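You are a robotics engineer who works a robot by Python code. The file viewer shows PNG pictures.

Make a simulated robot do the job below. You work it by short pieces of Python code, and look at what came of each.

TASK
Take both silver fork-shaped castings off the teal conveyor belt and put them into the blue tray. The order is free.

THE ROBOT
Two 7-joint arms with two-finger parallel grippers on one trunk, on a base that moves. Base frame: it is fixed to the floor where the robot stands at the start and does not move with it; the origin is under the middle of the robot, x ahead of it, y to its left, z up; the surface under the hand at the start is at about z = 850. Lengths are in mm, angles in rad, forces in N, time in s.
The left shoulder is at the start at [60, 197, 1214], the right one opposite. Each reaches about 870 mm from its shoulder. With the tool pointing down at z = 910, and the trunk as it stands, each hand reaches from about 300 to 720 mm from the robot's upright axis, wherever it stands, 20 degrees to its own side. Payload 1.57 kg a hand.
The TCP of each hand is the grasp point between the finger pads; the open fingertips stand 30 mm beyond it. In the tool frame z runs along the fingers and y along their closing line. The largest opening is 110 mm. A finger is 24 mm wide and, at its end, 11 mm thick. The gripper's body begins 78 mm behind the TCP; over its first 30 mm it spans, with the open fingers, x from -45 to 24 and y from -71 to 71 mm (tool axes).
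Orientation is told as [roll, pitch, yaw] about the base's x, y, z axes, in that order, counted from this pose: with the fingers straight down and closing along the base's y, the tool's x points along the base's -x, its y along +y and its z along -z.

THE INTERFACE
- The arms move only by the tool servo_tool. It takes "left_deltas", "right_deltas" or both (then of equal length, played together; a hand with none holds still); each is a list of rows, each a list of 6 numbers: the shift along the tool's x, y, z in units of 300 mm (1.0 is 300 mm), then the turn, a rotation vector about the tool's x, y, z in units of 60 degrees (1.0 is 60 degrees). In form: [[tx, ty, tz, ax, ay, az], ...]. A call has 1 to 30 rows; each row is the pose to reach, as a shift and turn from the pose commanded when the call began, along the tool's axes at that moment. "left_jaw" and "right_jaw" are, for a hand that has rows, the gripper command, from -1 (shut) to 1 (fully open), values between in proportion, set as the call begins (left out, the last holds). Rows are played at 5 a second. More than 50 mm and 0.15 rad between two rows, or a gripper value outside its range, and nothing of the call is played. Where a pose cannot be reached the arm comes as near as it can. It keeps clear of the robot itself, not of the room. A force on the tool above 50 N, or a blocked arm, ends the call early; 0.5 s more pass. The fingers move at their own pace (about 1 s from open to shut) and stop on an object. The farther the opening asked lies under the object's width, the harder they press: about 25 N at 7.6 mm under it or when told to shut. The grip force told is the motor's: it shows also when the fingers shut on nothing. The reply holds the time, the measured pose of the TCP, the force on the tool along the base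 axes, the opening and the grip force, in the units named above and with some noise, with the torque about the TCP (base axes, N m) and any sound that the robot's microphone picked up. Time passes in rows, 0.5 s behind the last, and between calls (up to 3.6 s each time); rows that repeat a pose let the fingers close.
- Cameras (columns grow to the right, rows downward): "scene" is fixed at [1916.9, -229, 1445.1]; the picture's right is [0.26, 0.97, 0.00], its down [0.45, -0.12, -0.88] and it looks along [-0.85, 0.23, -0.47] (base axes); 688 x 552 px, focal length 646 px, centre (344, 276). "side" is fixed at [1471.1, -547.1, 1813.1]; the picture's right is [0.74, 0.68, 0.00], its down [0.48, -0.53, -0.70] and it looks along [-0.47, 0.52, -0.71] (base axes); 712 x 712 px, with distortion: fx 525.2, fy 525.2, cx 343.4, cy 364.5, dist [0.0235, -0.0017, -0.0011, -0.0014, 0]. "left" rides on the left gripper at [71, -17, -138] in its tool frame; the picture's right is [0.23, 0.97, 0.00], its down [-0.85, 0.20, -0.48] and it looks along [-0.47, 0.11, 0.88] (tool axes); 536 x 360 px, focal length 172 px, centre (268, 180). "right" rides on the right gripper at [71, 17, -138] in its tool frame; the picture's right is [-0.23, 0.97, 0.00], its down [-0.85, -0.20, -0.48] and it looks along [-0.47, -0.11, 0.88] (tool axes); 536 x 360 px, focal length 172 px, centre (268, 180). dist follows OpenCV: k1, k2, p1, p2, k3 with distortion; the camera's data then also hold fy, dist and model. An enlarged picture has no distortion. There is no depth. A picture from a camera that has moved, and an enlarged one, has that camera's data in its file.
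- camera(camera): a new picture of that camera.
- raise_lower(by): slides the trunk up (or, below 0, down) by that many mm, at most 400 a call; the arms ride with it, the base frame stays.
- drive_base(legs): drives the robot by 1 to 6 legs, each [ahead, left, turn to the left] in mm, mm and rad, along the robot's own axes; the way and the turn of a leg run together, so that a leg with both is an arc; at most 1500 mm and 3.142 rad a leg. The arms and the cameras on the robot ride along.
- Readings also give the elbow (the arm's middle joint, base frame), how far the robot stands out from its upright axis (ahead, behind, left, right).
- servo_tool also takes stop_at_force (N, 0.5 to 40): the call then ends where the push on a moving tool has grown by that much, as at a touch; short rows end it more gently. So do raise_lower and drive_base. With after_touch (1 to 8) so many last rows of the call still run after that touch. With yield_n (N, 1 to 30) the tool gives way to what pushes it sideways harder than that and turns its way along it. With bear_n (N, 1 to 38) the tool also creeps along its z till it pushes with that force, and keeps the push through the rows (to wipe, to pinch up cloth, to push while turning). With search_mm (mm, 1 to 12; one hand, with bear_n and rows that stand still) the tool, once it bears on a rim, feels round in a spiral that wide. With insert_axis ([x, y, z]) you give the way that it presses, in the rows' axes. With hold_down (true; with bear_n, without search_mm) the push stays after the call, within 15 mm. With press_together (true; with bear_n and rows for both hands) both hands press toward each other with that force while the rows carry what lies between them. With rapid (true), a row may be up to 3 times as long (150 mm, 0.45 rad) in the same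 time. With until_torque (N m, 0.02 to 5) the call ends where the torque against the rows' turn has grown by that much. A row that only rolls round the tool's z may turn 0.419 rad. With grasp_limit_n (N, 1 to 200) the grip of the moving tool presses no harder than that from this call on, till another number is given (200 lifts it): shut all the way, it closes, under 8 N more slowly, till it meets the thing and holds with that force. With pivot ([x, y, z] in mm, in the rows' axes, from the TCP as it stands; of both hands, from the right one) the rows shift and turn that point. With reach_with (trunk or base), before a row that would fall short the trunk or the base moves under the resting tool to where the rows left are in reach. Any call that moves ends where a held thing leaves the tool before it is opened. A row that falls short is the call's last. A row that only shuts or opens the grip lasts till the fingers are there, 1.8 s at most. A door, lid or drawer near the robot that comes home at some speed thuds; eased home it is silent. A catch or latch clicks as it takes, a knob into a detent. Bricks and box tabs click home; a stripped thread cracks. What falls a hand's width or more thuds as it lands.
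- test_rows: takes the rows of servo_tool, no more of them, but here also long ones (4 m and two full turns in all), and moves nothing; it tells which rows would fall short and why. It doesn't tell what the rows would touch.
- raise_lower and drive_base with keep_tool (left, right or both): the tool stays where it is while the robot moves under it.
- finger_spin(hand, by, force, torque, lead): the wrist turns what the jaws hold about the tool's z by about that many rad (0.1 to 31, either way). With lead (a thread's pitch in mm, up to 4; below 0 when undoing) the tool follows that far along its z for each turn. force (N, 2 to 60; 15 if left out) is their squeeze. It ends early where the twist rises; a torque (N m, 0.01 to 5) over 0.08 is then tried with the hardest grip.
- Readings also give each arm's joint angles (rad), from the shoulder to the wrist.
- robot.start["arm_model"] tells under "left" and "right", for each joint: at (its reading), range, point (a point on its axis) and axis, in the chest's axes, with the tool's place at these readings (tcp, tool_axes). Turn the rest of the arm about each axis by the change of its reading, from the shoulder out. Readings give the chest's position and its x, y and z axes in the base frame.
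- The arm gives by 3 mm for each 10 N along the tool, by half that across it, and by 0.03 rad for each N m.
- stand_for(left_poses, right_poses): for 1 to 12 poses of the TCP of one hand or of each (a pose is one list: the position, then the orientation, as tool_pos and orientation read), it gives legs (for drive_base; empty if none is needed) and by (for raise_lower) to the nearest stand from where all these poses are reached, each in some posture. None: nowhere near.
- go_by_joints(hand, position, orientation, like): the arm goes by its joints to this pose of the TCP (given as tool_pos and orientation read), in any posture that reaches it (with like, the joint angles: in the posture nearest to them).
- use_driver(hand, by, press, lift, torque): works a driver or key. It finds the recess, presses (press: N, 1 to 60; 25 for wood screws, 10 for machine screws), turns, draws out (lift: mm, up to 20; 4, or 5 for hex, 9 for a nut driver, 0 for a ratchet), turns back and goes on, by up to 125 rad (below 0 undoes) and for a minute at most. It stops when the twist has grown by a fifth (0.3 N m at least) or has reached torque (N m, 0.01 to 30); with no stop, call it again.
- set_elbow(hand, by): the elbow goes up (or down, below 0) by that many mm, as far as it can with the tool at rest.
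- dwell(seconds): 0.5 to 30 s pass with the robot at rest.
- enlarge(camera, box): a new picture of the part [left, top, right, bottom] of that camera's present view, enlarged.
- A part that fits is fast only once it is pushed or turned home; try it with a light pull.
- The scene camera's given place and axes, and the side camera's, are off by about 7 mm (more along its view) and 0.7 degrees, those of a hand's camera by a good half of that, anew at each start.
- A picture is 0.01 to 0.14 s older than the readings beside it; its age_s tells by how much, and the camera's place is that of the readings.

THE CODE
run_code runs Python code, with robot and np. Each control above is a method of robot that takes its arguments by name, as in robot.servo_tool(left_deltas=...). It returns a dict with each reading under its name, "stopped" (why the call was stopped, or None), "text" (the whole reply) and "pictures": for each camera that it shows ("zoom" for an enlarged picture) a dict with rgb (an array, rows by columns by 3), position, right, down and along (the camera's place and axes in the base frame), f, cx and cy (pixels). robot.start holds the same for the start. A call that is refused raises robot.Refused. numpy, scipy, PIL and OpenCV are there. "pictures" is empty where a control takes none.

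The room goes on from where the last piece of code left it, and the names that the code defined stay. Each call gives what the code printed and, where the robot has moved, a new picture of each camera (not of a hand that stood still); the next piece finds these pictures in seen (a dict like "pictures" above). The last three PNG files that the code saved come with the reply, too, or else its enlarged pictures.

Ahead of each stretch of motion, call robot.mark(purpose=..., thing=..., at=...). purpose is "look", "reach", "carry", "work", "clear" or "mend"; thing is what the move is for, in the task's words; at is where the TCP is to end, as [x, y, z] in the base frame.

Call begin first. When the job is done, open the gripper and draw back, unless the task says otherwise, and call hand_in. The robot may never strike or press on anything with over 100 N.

Request:
begin()

```text
The code runs in /workdir/runs/start0.
time_s: 0.0
left_tool_pos: [343.9, 502.0, 1160.0]
left_orientation: [0.002, 0.003, 0.0]
left_wrist_force: [-0.3, -0.1, 0.1]
left_wrist_torque: [0.03, 0.02, -0.02]
left_gripper_width: 110.1
left_grip_force: 0.1
left_joint angles: [0.773, 0.278, -0.059, 1.726, 0.019, 1.14, -0.838]
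left_elbow: [142.9, 281.4, 1503.5]
right_tool_pos: [437.3, -293.0, 1155.8]
right_orientation: [0.0, 0.001, 0.001]
right_wrist_force: [-0.3, -0.6, -0.1]
right_wrist_torque: [-0.03, -0.05, 0.0]
right_gripper_width: 110.0
right_grip_force: 0.0
right_joint angles: [0.288, 0.201, 0.042, 1.845, -0.009, 1.094, -0.243]
right_elbow: [151.7, -222.3, 1509.4]
trunk travel left (down, up): [-709.0, 281.0]
robot x, y, heading: [4.7, -0.0, 0.003]
stands out: [484.0, 290.0, 573.0, 364.0]
chest position: [3.4, 2.1, 1213.1]
chest axes: [[1.0, 0.0, -0.0017], [0.0, 1.0, -0.0007], [0.0017, 0.0007, 1.0]]
at 0 s; pictures: scene, right, left, side
```

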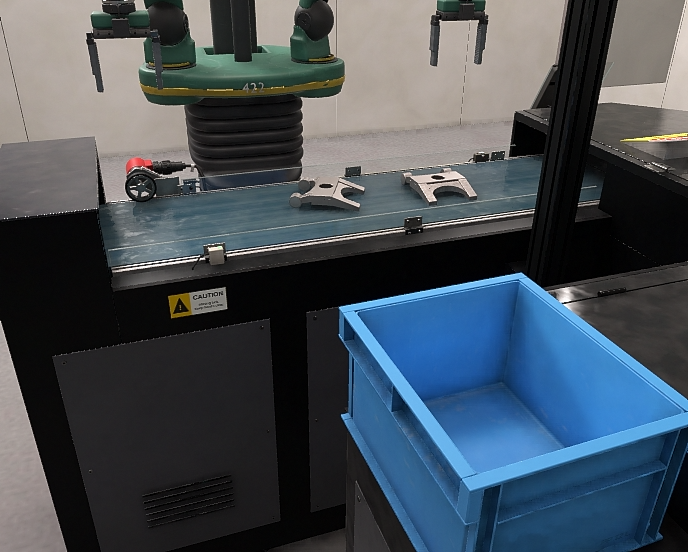

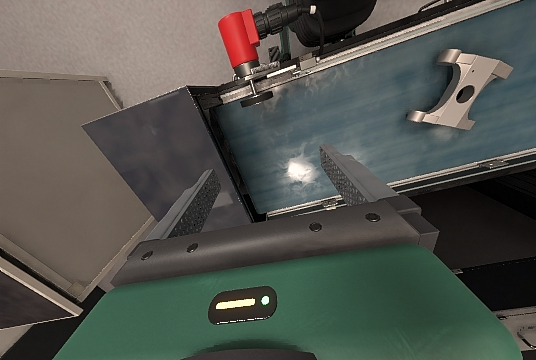

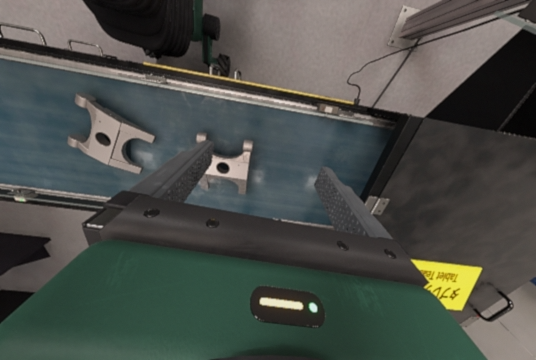

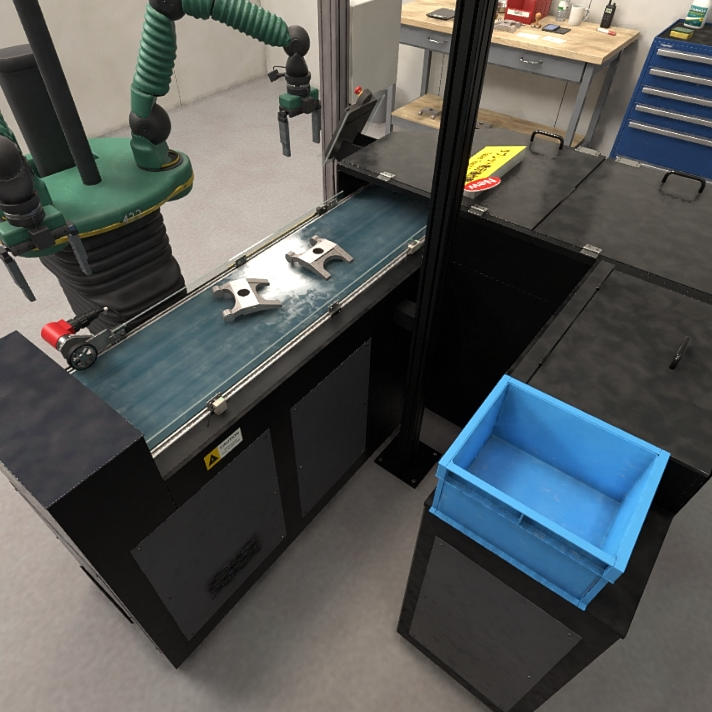

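```python
import numpy as np, cv2
from PIL import Image
S=robot.start
print(S.keys())
for k,v in S['pictures'].items():
    print(k,{a:(b if a!='rgb' else b.shape) for a,b in v.items()})
print(S['arm_model'])
z=robot.enlarge(camera='side',box=[200,220,370,340])
print({a:(b if a!='rgb' else b.shape) for a,b in z['pictures']['zoom'].items()})
z2=robot.enlarge(camera='scene',box=[270,140,500,240])
print(z2['text'])
```

```text
dict_keys(['stopped', 'text', 'time_s', 'left_tool_pos', 'left_orientation', 'left_wrist_force', 'left_wrist_torque', 'left_gripper_width', 'left_grip_force', 'left_joint angles', 'left_elbow', 'right_tool_pos', 'right_orientation', 'right_wrist_force', 'right_wrist_torque', 'right_gripper_width', 'right_grip_force', 'right_joint angles', 'right_elbow', 'trunk travel left (down, up)', 'robot x, y, heading', 'stands out', 'chest position', 'chest axes', 'pictures', 'arm_model'])
scene {'position': array([1916.9, -229. , 1445.1]), 'right': array([0.2565, 0.9665, 0.    ]), 'down': array([ 0.4549, -0.1207, -0.8823]), 'along': array([-0.8528,  0.2263, -0.4706]), 'f': 645.7, 'cx': 344.0, 'cy': 276.0, 'age_s': 0.084, 'rgb': (552, 688, 3)}
right {'position': array([ 366.7, -276.8, 1294.9]), 'right': array([ 0.2265,  0.974 , -0.0016]), 'down': array([ 0.8561, -0.1984,  0.4772]), 'along': array([ 0.4645, -0.1095, -0.8788]), 'f': 171.7, 'cx': 268.0, 'cy': 180.0, 'age_s': 0.048, 'rgb': (360, 536, 3)}
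left {'position': array([ 273.2,  486.4, 1300.5]), 'right': array([-2.290e-01,  9.734e-01, -8.000e-04]), 'down': array([0.855 , 0.2015, 0.4781]), 'along': array([ 0.4655,  0.1088, -0.8783]), 'f': 171.7, 'cx': 268.0, 'cy': 180.0, 'age_s': 0.031, 'rgb': (360, 536, 3)}
side {'position': array([1471.1, -547.1, 1813.1]), 'right': array([0.7375, 0.6754, 0.    ]), 'down': array([ 0.4825, -0.5269, -0.6997]), 'along': array([-0.4725,  0.516 , -0.7144]), 'f': 525.2, 'cx': 343.4, 'cy': 364.5, 'fy': 525.2, 'dist': array([ 0.0235, -0.0017, -0.0011, -0.0014,  0.    ]), 'model': 'radial', 'age_s': 0.068, 'rgb': (712, 712, 3)}
{'left': {'at': [0.77301, 0.27733, -0.05969, 1.72526, 0.0185, 1.139, -0.83811], 'range': [[-2.25147, 2.25147], [-0.31416, 2.70526], [-2.56563, 2.56563], [0.03491, 2.56563], [-2.86234, 2.86234], [-2.00713, 2.00713], [-3.00197, 3.00197]], 'point': [[58.1, 196.4, -98.8], [58.0, 196.3, 1.2], [76.1, 214.1, 90.9], [141.3, 280.8, 290.4], [211.9, 358.3, 281.5], [339.9, 500.4, 193.8], [340.0, 500.4, 123.8]], 'axis': [[-0.0017, -0.0007, 1.0], [-0.6983, 0.7158, -0.0007], [-0.1944, -0.1905, -0.9622], [-0.7382, 0.6744, 0.0156], [-0.6084, -0.6755, 0.4166], [-0.7434, 0.6688, -0.0013], [-0.0024, -0.0007, 1.0]], 'slides': [False, False, False, False, False, False, False], 'tcp': [340.4, 500.6, -49.2], 'tool_axes': [[-1.0, -0.0001, -0.0024], [-0.0001, 1.0, 0.0007], [0.0024, 0.0007, -1.0]]}, 'right': {'at': [0.28746, 0.20054, 0.04171, 1.84569, -0.00925, 1.09502, -0.24225], 'range': [[-2.25147, 2.25147], [-0.31416, 2.70526], [-2.56563, 2.56563], [0.03491, 2.56563], [-2.86234, 2.86234], [-2.00713, 2.00713], [-3.00197, 3.00197]], 'point': [[58.1, -198.0, -99.1], [58.0, -198.0, 0.9], [75.6, -203.4, 92.3], [150.6, -224.2, 298.4], [251.7, -249.6, 284.8], [433.5, -294.4, 188.8], [433.7, -294.3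, 118.8]], 'axis': [[0.0017, 0.0007, -1.0], [0.2836, 0.9589, 0.0011], [0.1894, -0.0572, 0.9802], [0.2441, 0.9697, 0.0094], [0.864, -0.2131, -0.4562], [0.24, 0.9708, 0.0012], [0.0023, 0.0007, -1.0]], 'slides': [False, False, False, False, False, False, False], 'tcp': [434.1, -294.2, -54.2], 'tool_axes': [[-1.0, 0.0001, -0.0023], [0.0001, 1.0, 0.0007], [0.0023, 0.0007, -1.0]]}}
{'position': array([1471.1, -547.1, 1813.1]), 'right': array([0.7375, 0.6754, 0.    ]), 'down': array([ 0.4825, -0.5269, -0.6997]), 'along': array([-0.4725,  0.516 , -0.7144]), 'f': 2204.8, 'cx': 600.0, 'cy': 709.7, 'age_s': 0.068, 'rgb': (712, 712, 3)}
2.99 times; it has an f, cx and cy of its own
at 0 s; pictures: 002_zoom.png, 003_zoom.png
```

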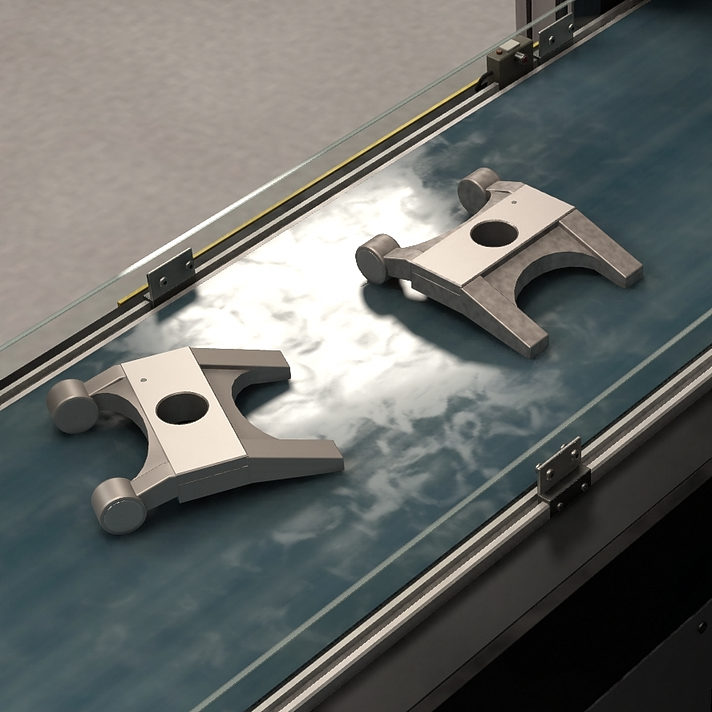

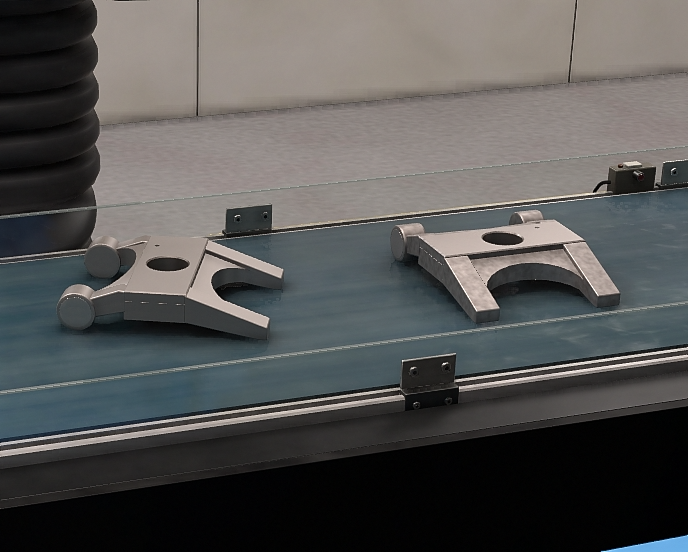

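```python
def ray(c,u,v):
    f=c['f']; fy=c.get('fy',f)
    if 'dist' in c and c['dist'] is not None:
        K=np.array([[f,0,c['cx']],[0,fy,c['cy']],[0,0,1.]])
        p=cv2.undistortPoints(np.array([[[u,v]]],float),K,np.array(c['dist'],float))[0,0]
        x,y=p
    else:
        x=(u-c['cx'])/f; y=(v-c['cy'])/fy
    d=np.array(c['along'])+x*np.array(c['right'])+y*np.array(c['down'])
    return np.array(c['position'],float), d/np.linalg.norm(d)
def onz(c,u,v,z):
    o,d=ray(c,u,v); return o+d*(z-o[2])/d[2]
def tri(*obs):
    A=np.zeros((3,3));b=np.zeros(3); rs=[]
    for c,u,v in obs:
        o,d=ray(c,u,v); M=np.eye(3)-np.outer(d,d); A+=M;b+=M@o; rs.append((o,d))
    p=np.linalg.solve(A,b)
    return p.round(1),[round(float(np.linalg.norm(np.cross(p-o,d))),1) for o,d in rs]
def proj(c,p):
    q=np.array(p,float)-c['position']
    x=q@c['right'];y=q@c['down'];z=q@c['along']
    x/=z;y/=z
    if 'dist' in c:
        k1,k2,p1,p2,k3=c['dist'];r=x*x+y*y;s=1+k1*r+k2*r*r+k3*r**3
        x,y=x*s+2*p1*x*y+p2*(r+2*x*x),y*s+p1*(r+2*y*y)+2*p2*x*y
    return np.array([c['cx']+c['f']*x,c['cy']+c.get('fy',c['f'])*y])
P=S['pictures'];sc=P['scene'];sd=P['side'];L0=P['left'];R0=P['right']
zs=z['pictures']['zoom'];zc=z2['pictures']['zoom']
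print('hole A',tri((zs,182,408),(zc,167,264)), tri((zs,182,408),(zc,167,264),(L0,102,139),(R0,465,94)))
print('hole B',tri((zs,494,233),(zc,502,238)), tri((zs,494,233),(zc,502,238),(L0,223,168)))
print('tray corners')
for a,b in [((505,376),(521,273)),((439,464),(340,307)),((620,571),(467,484)),((670,453),(700,413))]:
    print(tri((sd,*a),(sc,*b)))
for n in ['scene','side','left','right']:
    Image.fromarray(P[n]['rgb']).resize((P[n]['rgb'].shape[1]*2,P[n]['rgb'].shape[0]*2),Image.LANCZOS).save(f's_{n}.png')
```

```text
hole A (array([492.3, 110.5, 914.5]), [8.5, 8.5]) (array([470.9, 120.8, 898. ]), [10.4, 11.6, 6.1, 3.8])
hole B (array([499.7, 394.2, 913.7]), [8.9, 8.9]) (array([477.9, 411. , 900.2]), [8.8, 12.9, 4.9])
tray corners
(array([1220.2,  210. , 1032.9]), [3.0, 3.0])
(array([1244.4,  -53.5, 1032.5]), [2.8, 2.8])
(array([1552.4,  -21.7, 1027.8]), [1.8, 1.8])
(array([1530.5,  236. , 1035. ]), [5.2, 5.2])
at 0 s; pictures: s_side.png, s_left.png, s_right.png
```

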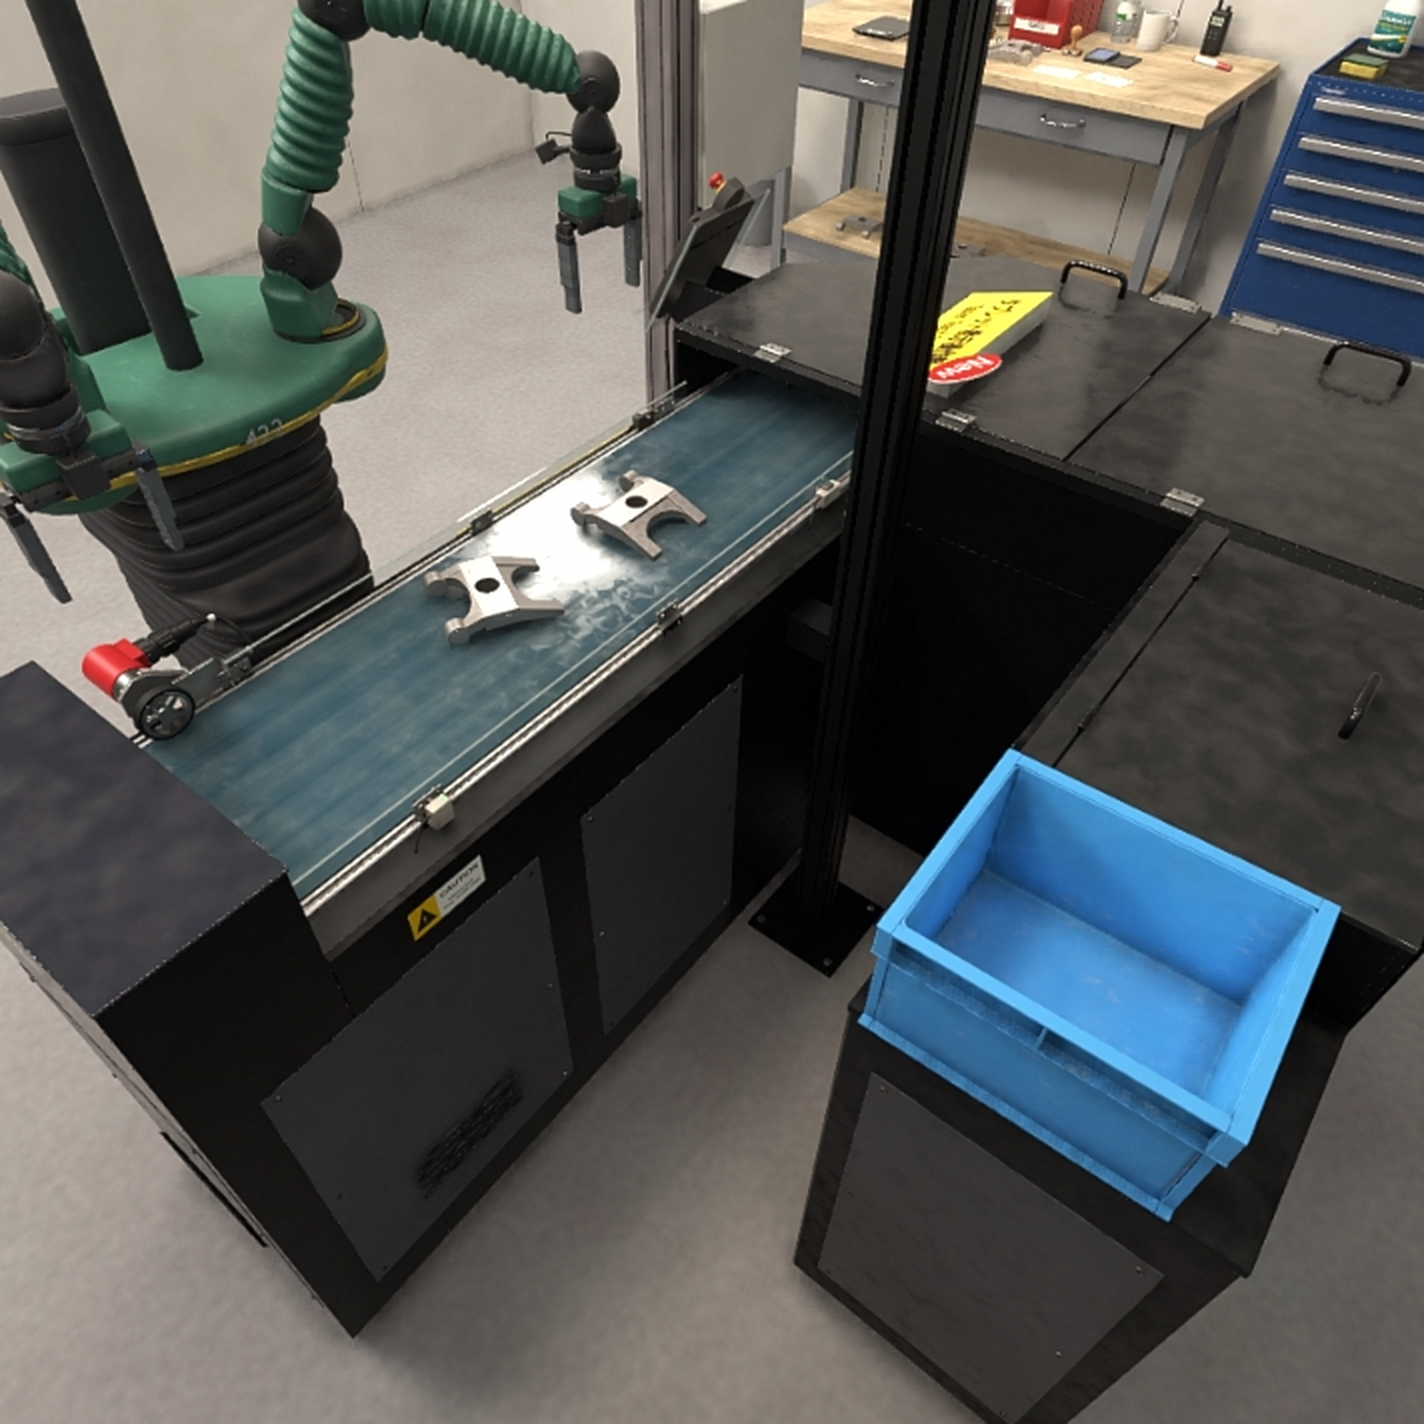

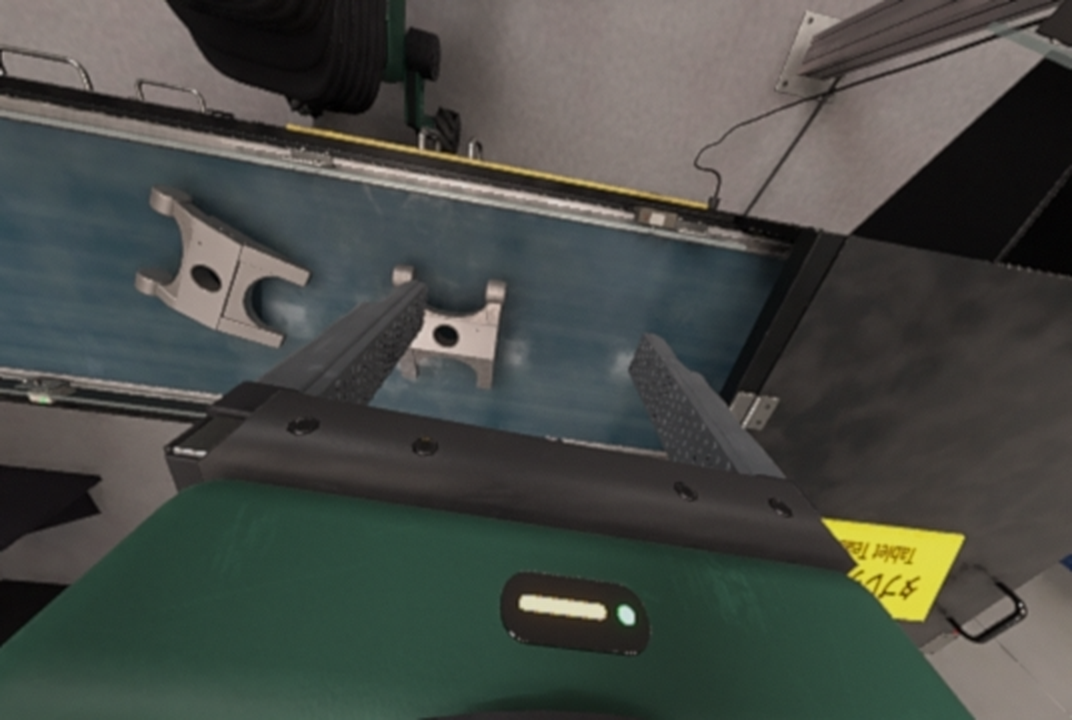

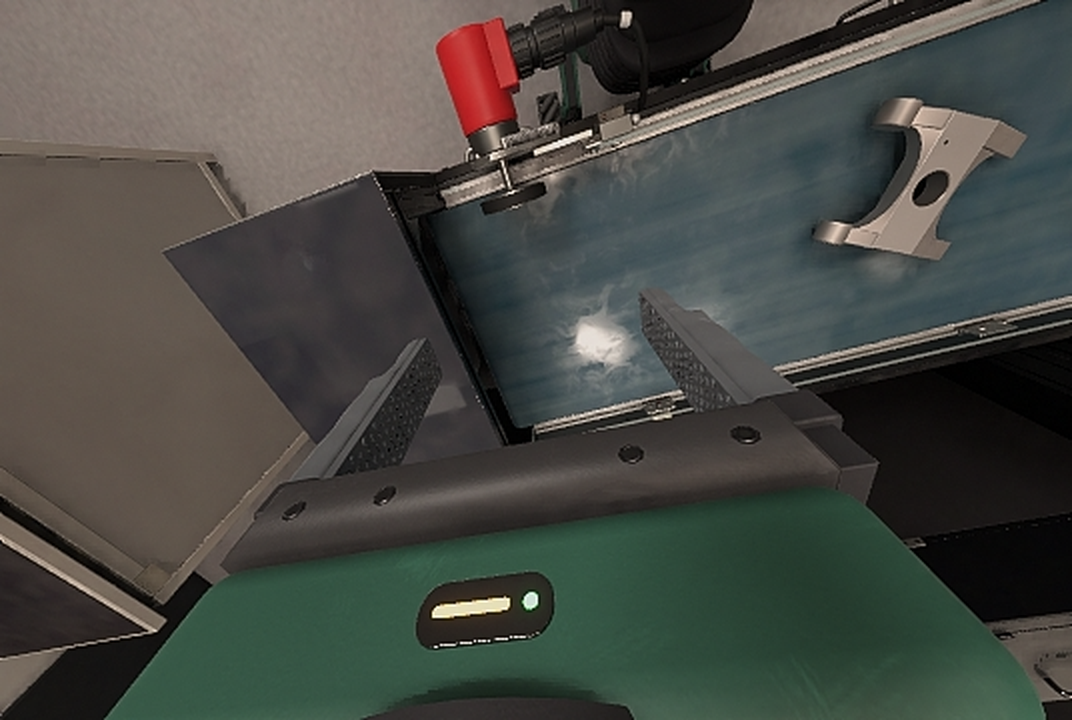

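```python
e1=robot.enlarge(camera='right',box=[0,0,268,360])['pictures']['zoom']
e2=robot.enlarge(camera='right',box=[0,200,160,360])['pictures']['zoom']
e3=robot.enlarge(camera='right',box=[0,30,160,160])['pictures']['zoom']
for e in (e1,e2,e3): print(e['rgb'].shape,e['f'],e['cx'],e['cy'])
for nm,(u,v) in dict(a=(108,78),b=(0,72),c=(82,302),d=(0,250),e=(83,313),f=(0,328)).items():
    print(nm,[onz(R0,u,v,zz).round() for zz in (0,400,800)])
print('conveyor foot',onz(sd,177,668,0),onz(sd,399,633,0), onz(sd,414,487,0),onz(sd,375,461,0))
print(tri((sd,48,508),(sc,0,217)), tri((sd,16,331),(R0,82,125)),tri((sd,16,331),(sc,1,144)), tri((sd,143,434),(sc,100,207)))
```

```text
(360, 536, 3) 171.7 268.0 180.0
(360, 536, 3) 386.4 603.0 -45.0
(360, 536, 3) 475.6 742.2 415.4
a [array([   82., -1280.,     0.]), array([ 170., -970.,  400.]), array([ 258., -660.,  800.])]
b [array([ -104., -1933.,     0.]), array([   41., -1422.,   400.]), array([ 187., -910.,  800.])]
c [array([ 2358., -3419.,     0.]), array([ 1743., -2449.,   400.]), array([ 1128., -1478.,   800.])]
d [array([ 1240., -3526.,     0.]), array([  970., -2522.,   400.]), array([  701., -1519.,   800.])]
e [array([ 2622., -3626.,     0.]), array([ 1925., -2592.,   400.]), array([ 1228., -1557.,   800.])]
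f [array([ 2731., -5292.,     0.]), array([ 2001., -3743.,   400.]), array([ 1270., -2194.,   800.])]
conveyor foot [ 776.80401507 -543.07374938    0.        ] [1218.95114123   -6.56260107    0.        ] [932.0869279  452.80585906   0.        ] [7.40970827e+02 4.41999865e+02 2.27373675e-13]
(array([ 804.4, -539.5, 1019.6]), [11.1, 11.1]) (array([ 382.9, -426.8, 1098.8]), [47.9, 47.9]) (array([ 625.7, -481. , 1154.1]), [77.7, 77.7]) (array([ 802.9, -365.9, 1027.4]), [4.1, 4.1])
at 0 s; pictures: 004_zoom.png, 005_zoom.png, 006_zoom.png
```

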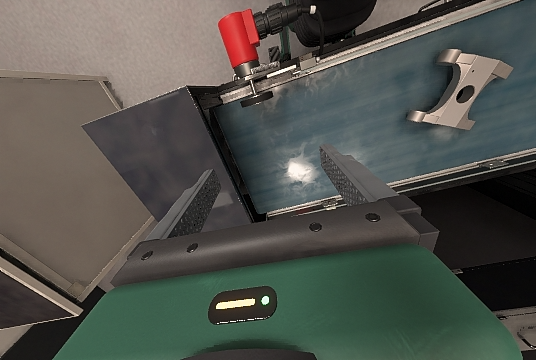

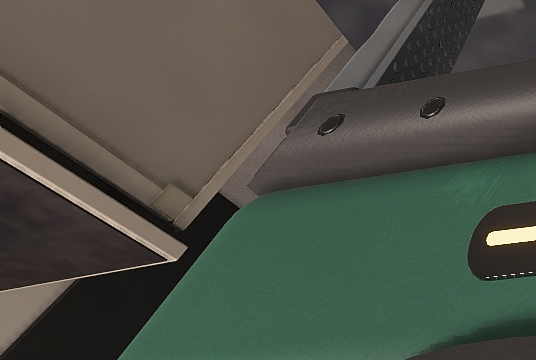

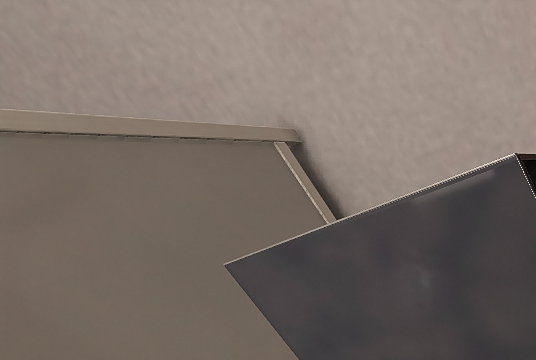

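```python
lA=robot.enlarge(camera='left',box=[50,90,180,177])['pictures']['zoom']
lB=robot.enlarge(camera='left',box=[170,125,280,199])['pictures']['zoom']
rA=robot.enlarge(camera='right',box=[395,42,530,133])['pictures']['zoom']
for e in (lA,lB,rA): print(e['rgb'].shape,e['f'],e['cx'],e['cy'],e['position'])
def up(e,n,k=2):
    im=Image.fromarray(e['rgb']); im.resize((im.width*k,im.height*k),Image.LANCZOS).save(n)
up(lA,'lA.png');up(lB,'lB.png');up(rA,'rA.png')
```

```text
(360, 536, 3) 708.0 898.8 371.7 [ 273.2  486.4 1300.5]
(360, 536, 3) 835.4 477.2 267.6 [ 273.2  486.4 1300.5]
(360, 536, 3) 679.4 -501.5 545.9 [ 366.7 -276.8 1294.9]
at 0 s; pictures: lA.png, lB.png, rA.png
```

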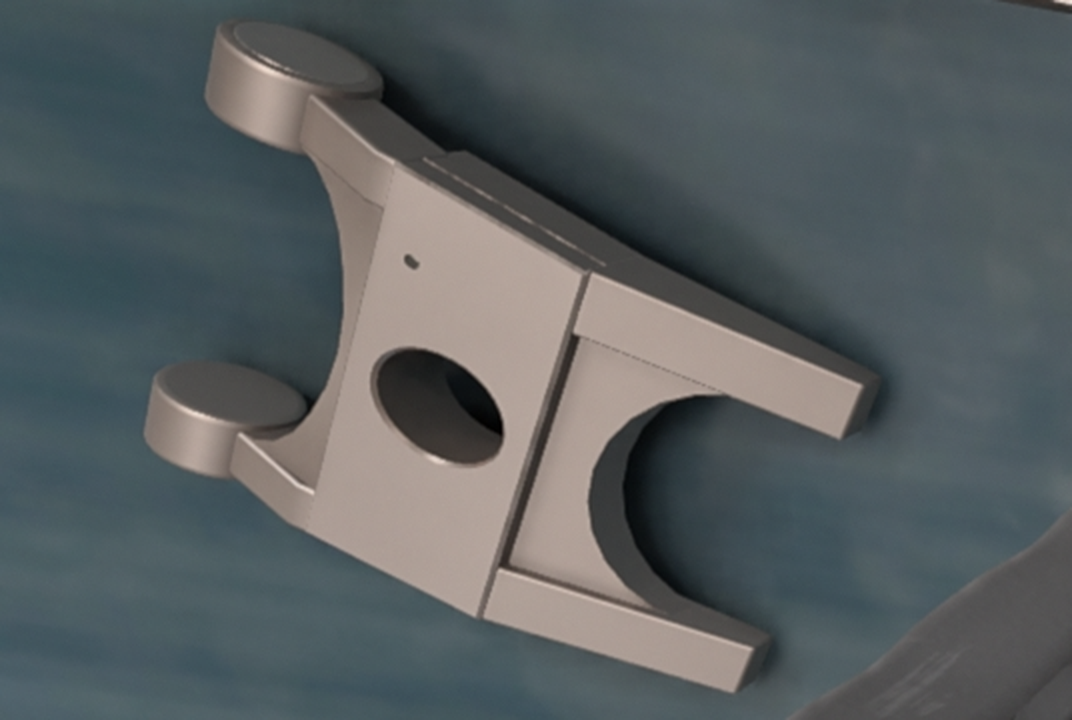

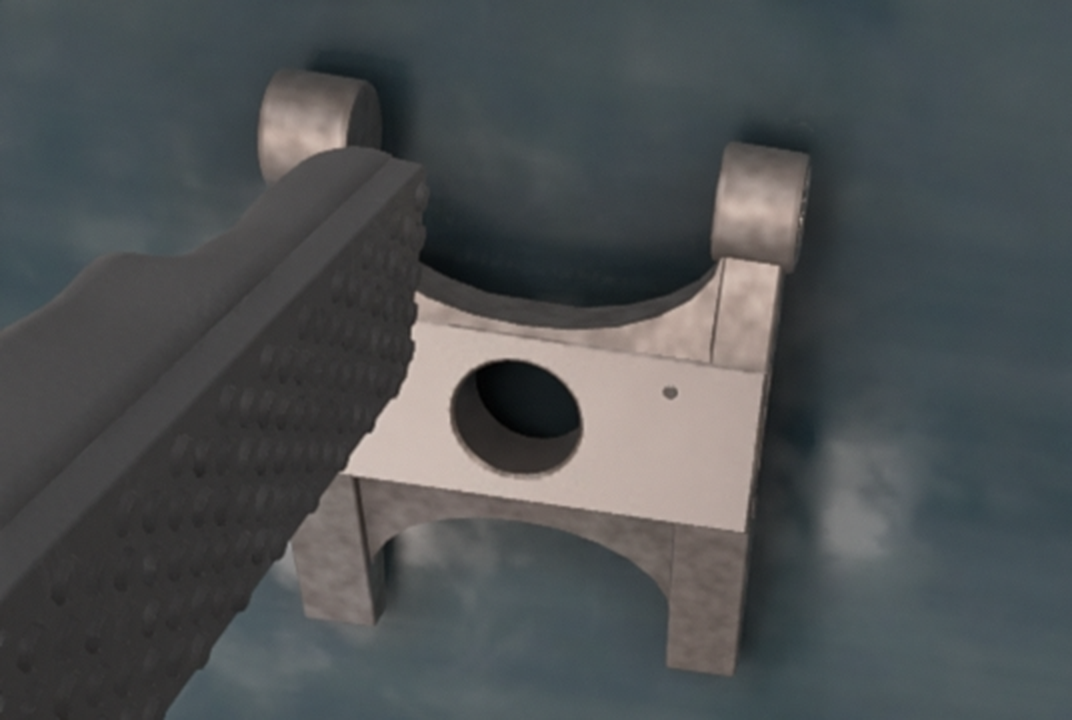

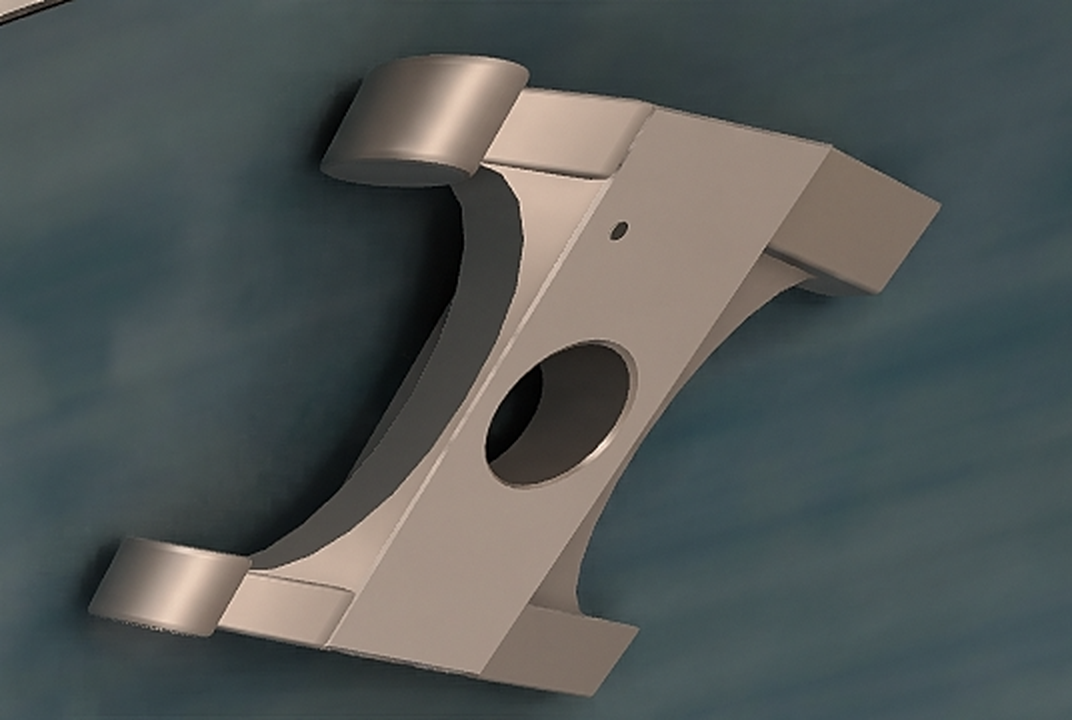

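```python
cA=robot.enlarge(camera='scene',box=[270,148,385,240])['pictures']['zoom']
cB=robot.enlarge(camera='scene',box=[380,145,495,237])['pictures']['zoom']
up(cA,'cA.png');up(cB,'cB.png');up(zs,'zs.png')
```

```text
at 0 s; pictures: cA.png, cB.png, zs.png
```

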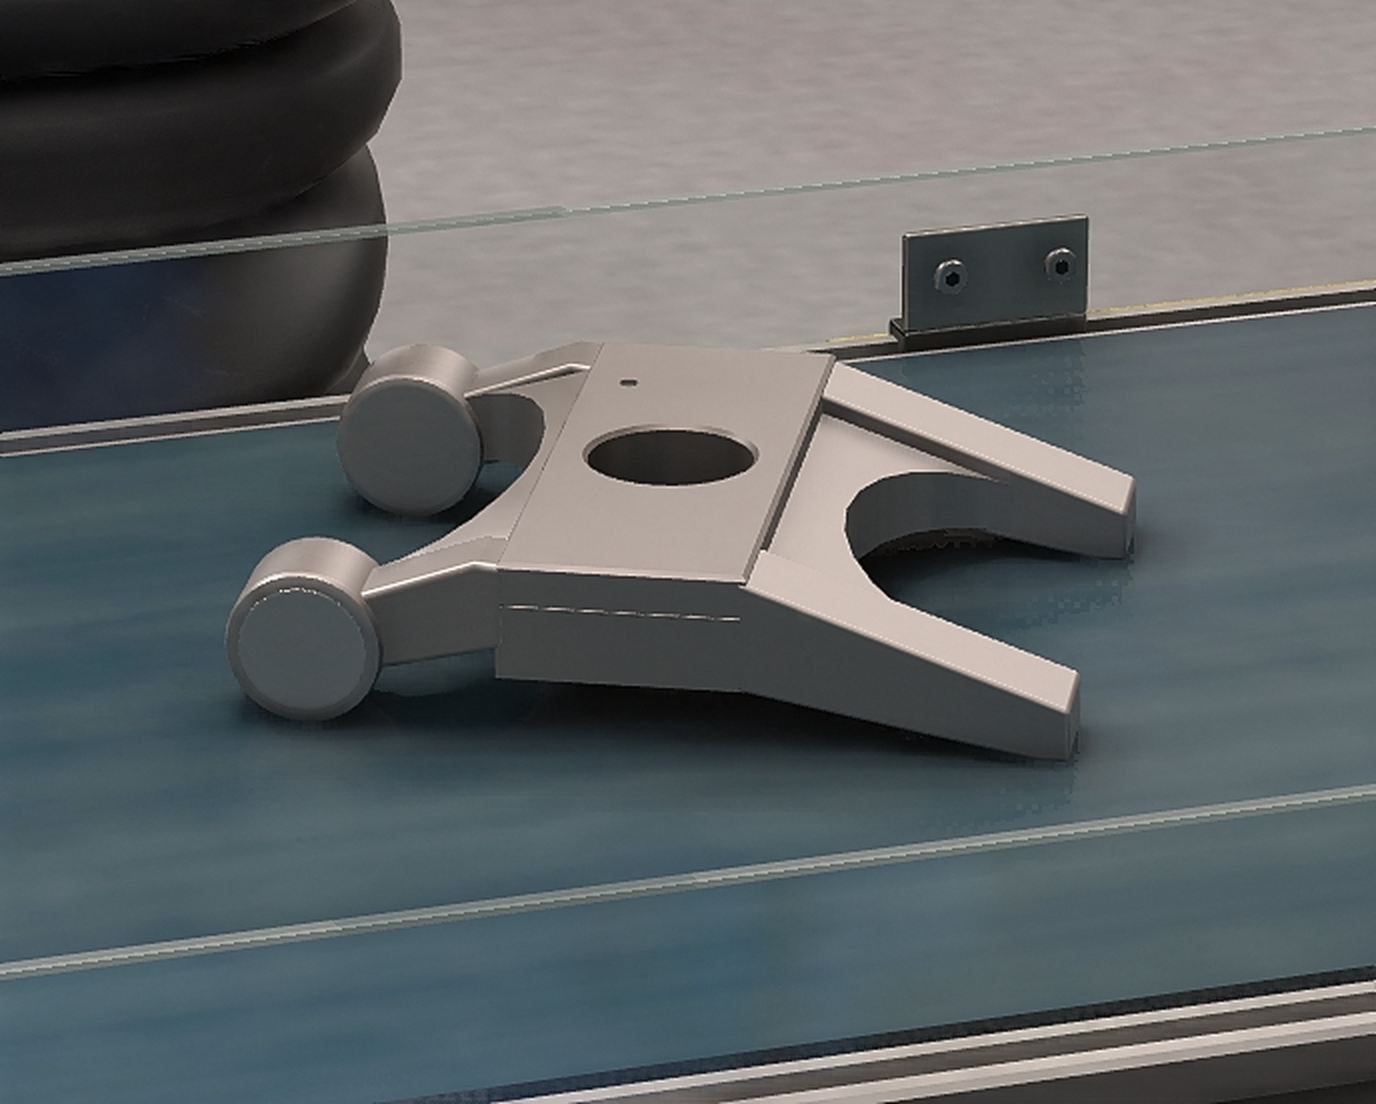

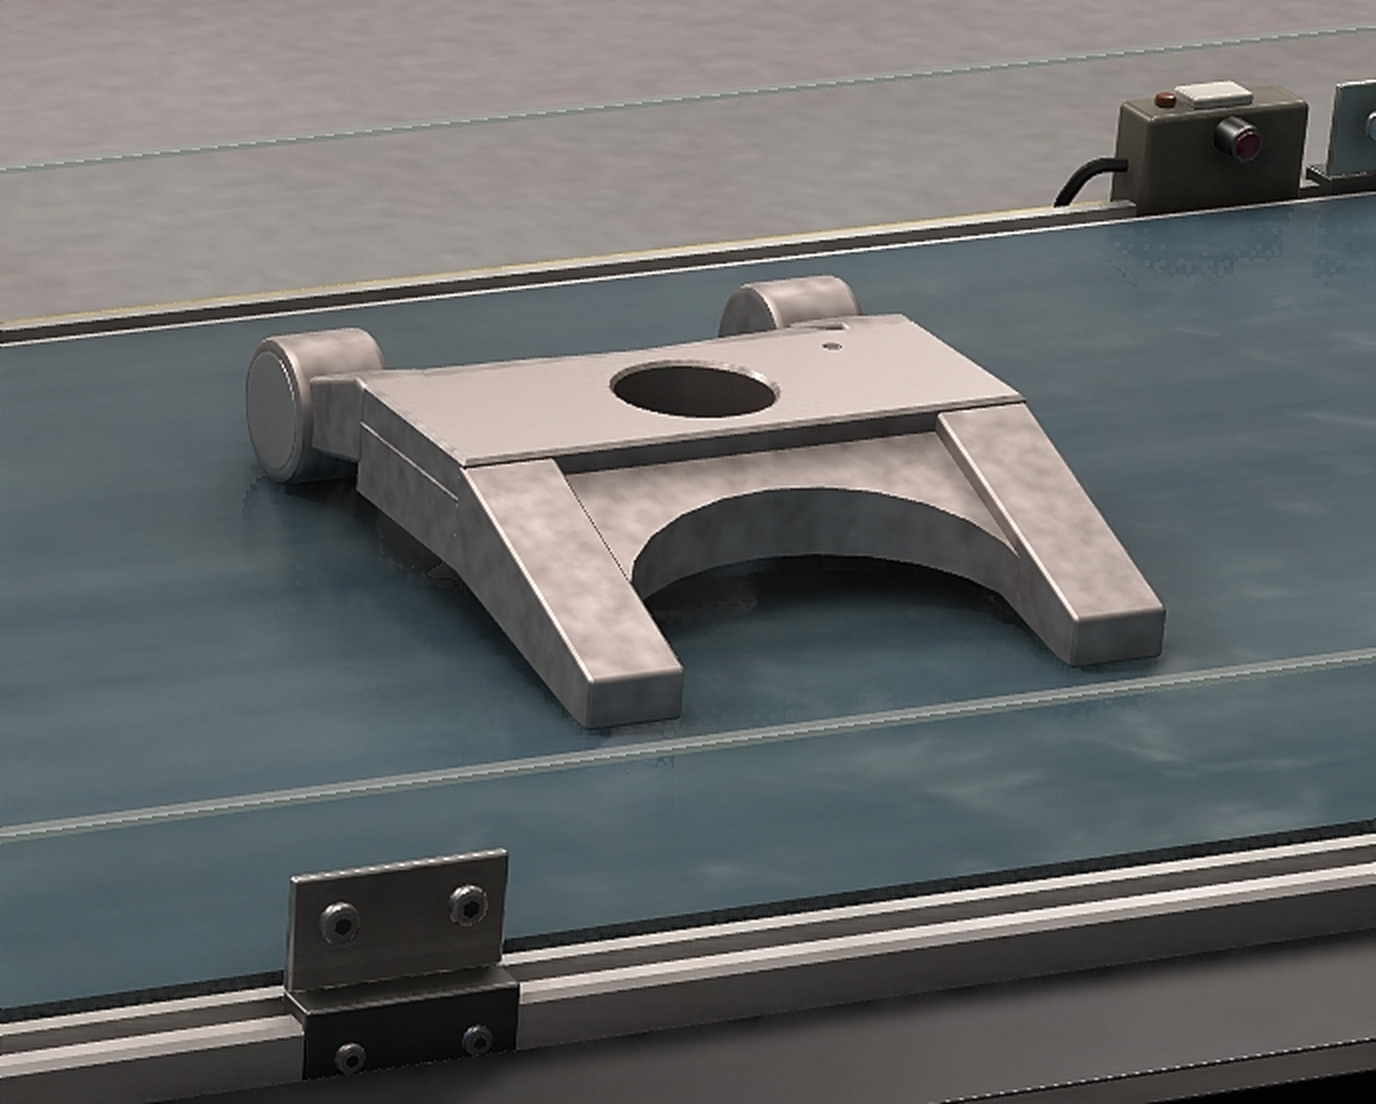

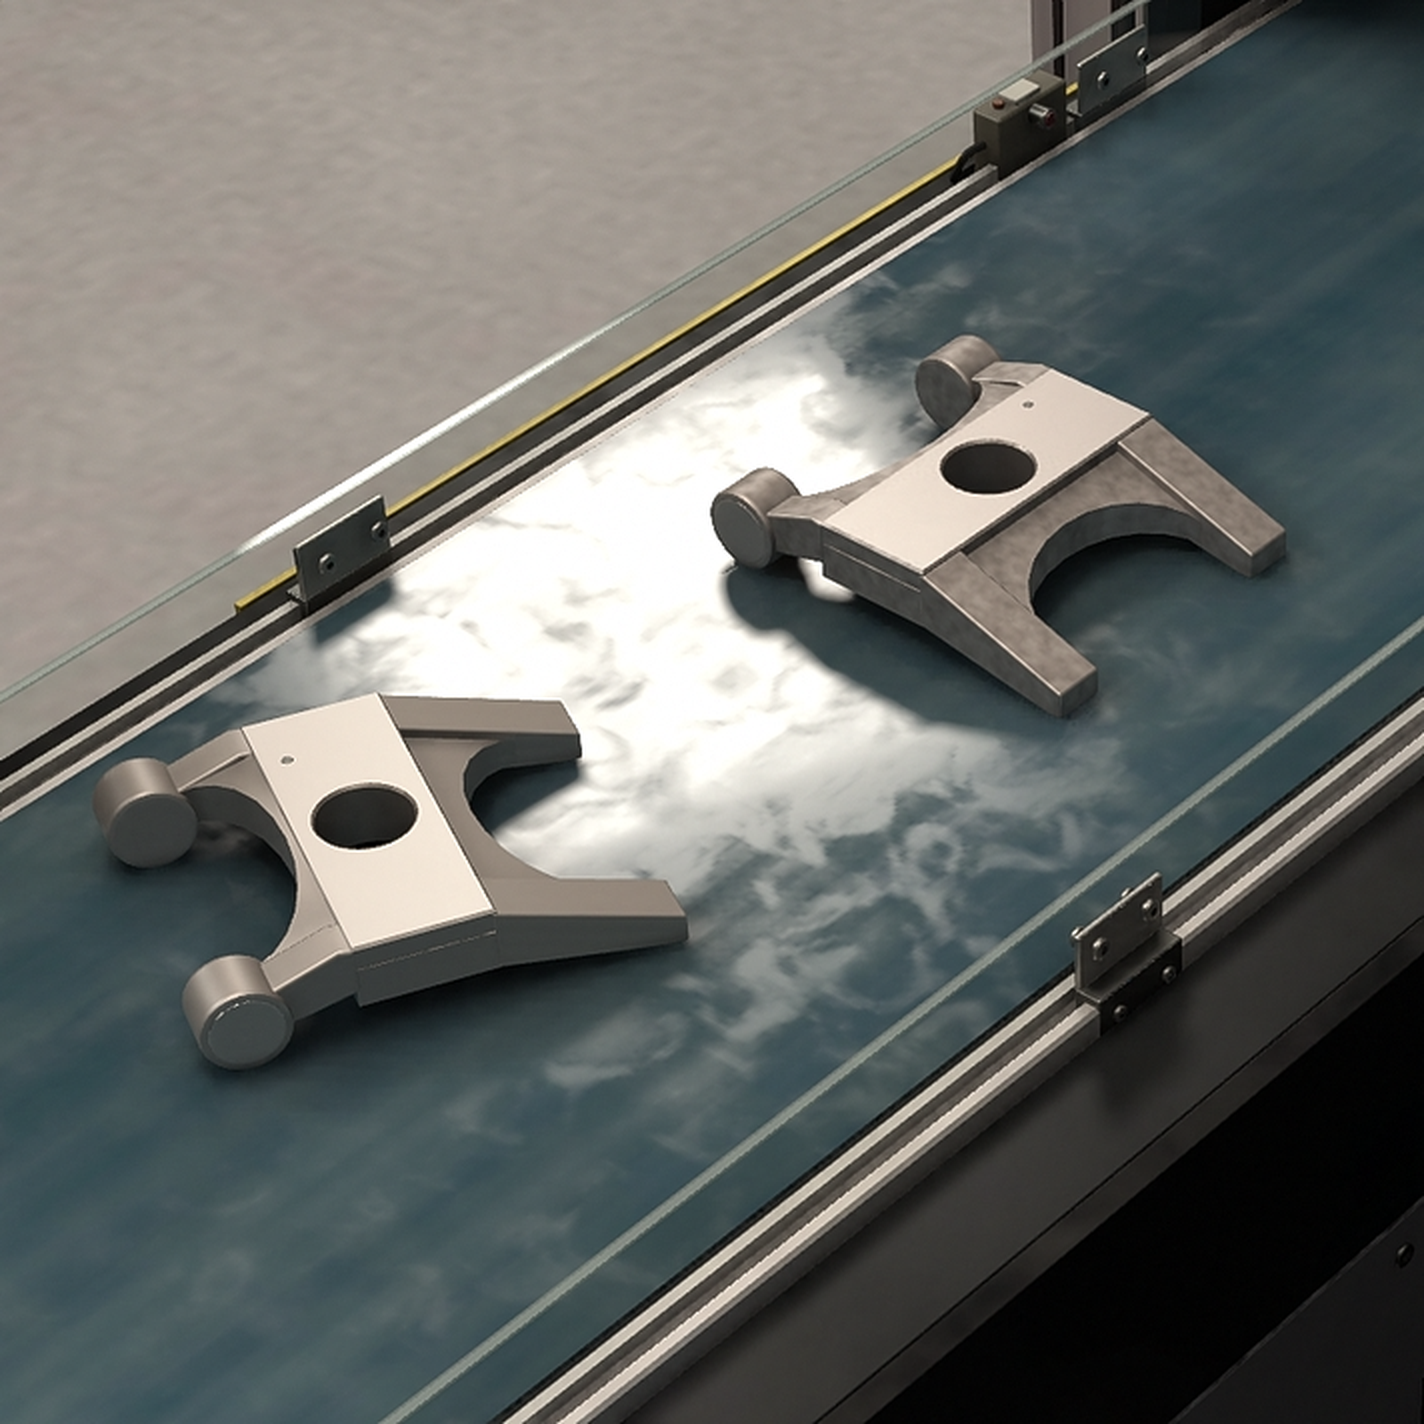

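```python
cL=robot.enlarge(camera='scene',box=[400,0,515,92])['pictures']['zoom']
cR=robot.enlarge(camera='scene',box=[65,10,190,110])['pictures']['zoom']
sL=robot.enlarge(camera='side',box=[245,60,365,180])['pictures']['zoom']
sR=robot.enlarge(camera='side',box=[0,200,120,320])['pictures']['zoom']
cT=robot.enlarge(camera='scene',box=[330,260,688,548])['pictures']['zoom']
sT=robot.enlarge(camera='side',box=[410,360,690,640])['pictures']['zoom']
Image.fromarray(np.hstack([cL['rgb'],cR['rgb']])).save('f1.png')
Image.fromarray(np.hstack([sL['rgb'],sR['rgb']])).save('f2.png')
a=np.zeros((712,688,3),np.uint8);a[:552]=cT['rgb']
Image.fromarray(np.hstack([a,sT['rgb']])).save('f3.png')
```

```text
at 0 s; pictures: f1.png, f2.png, f3.png
```

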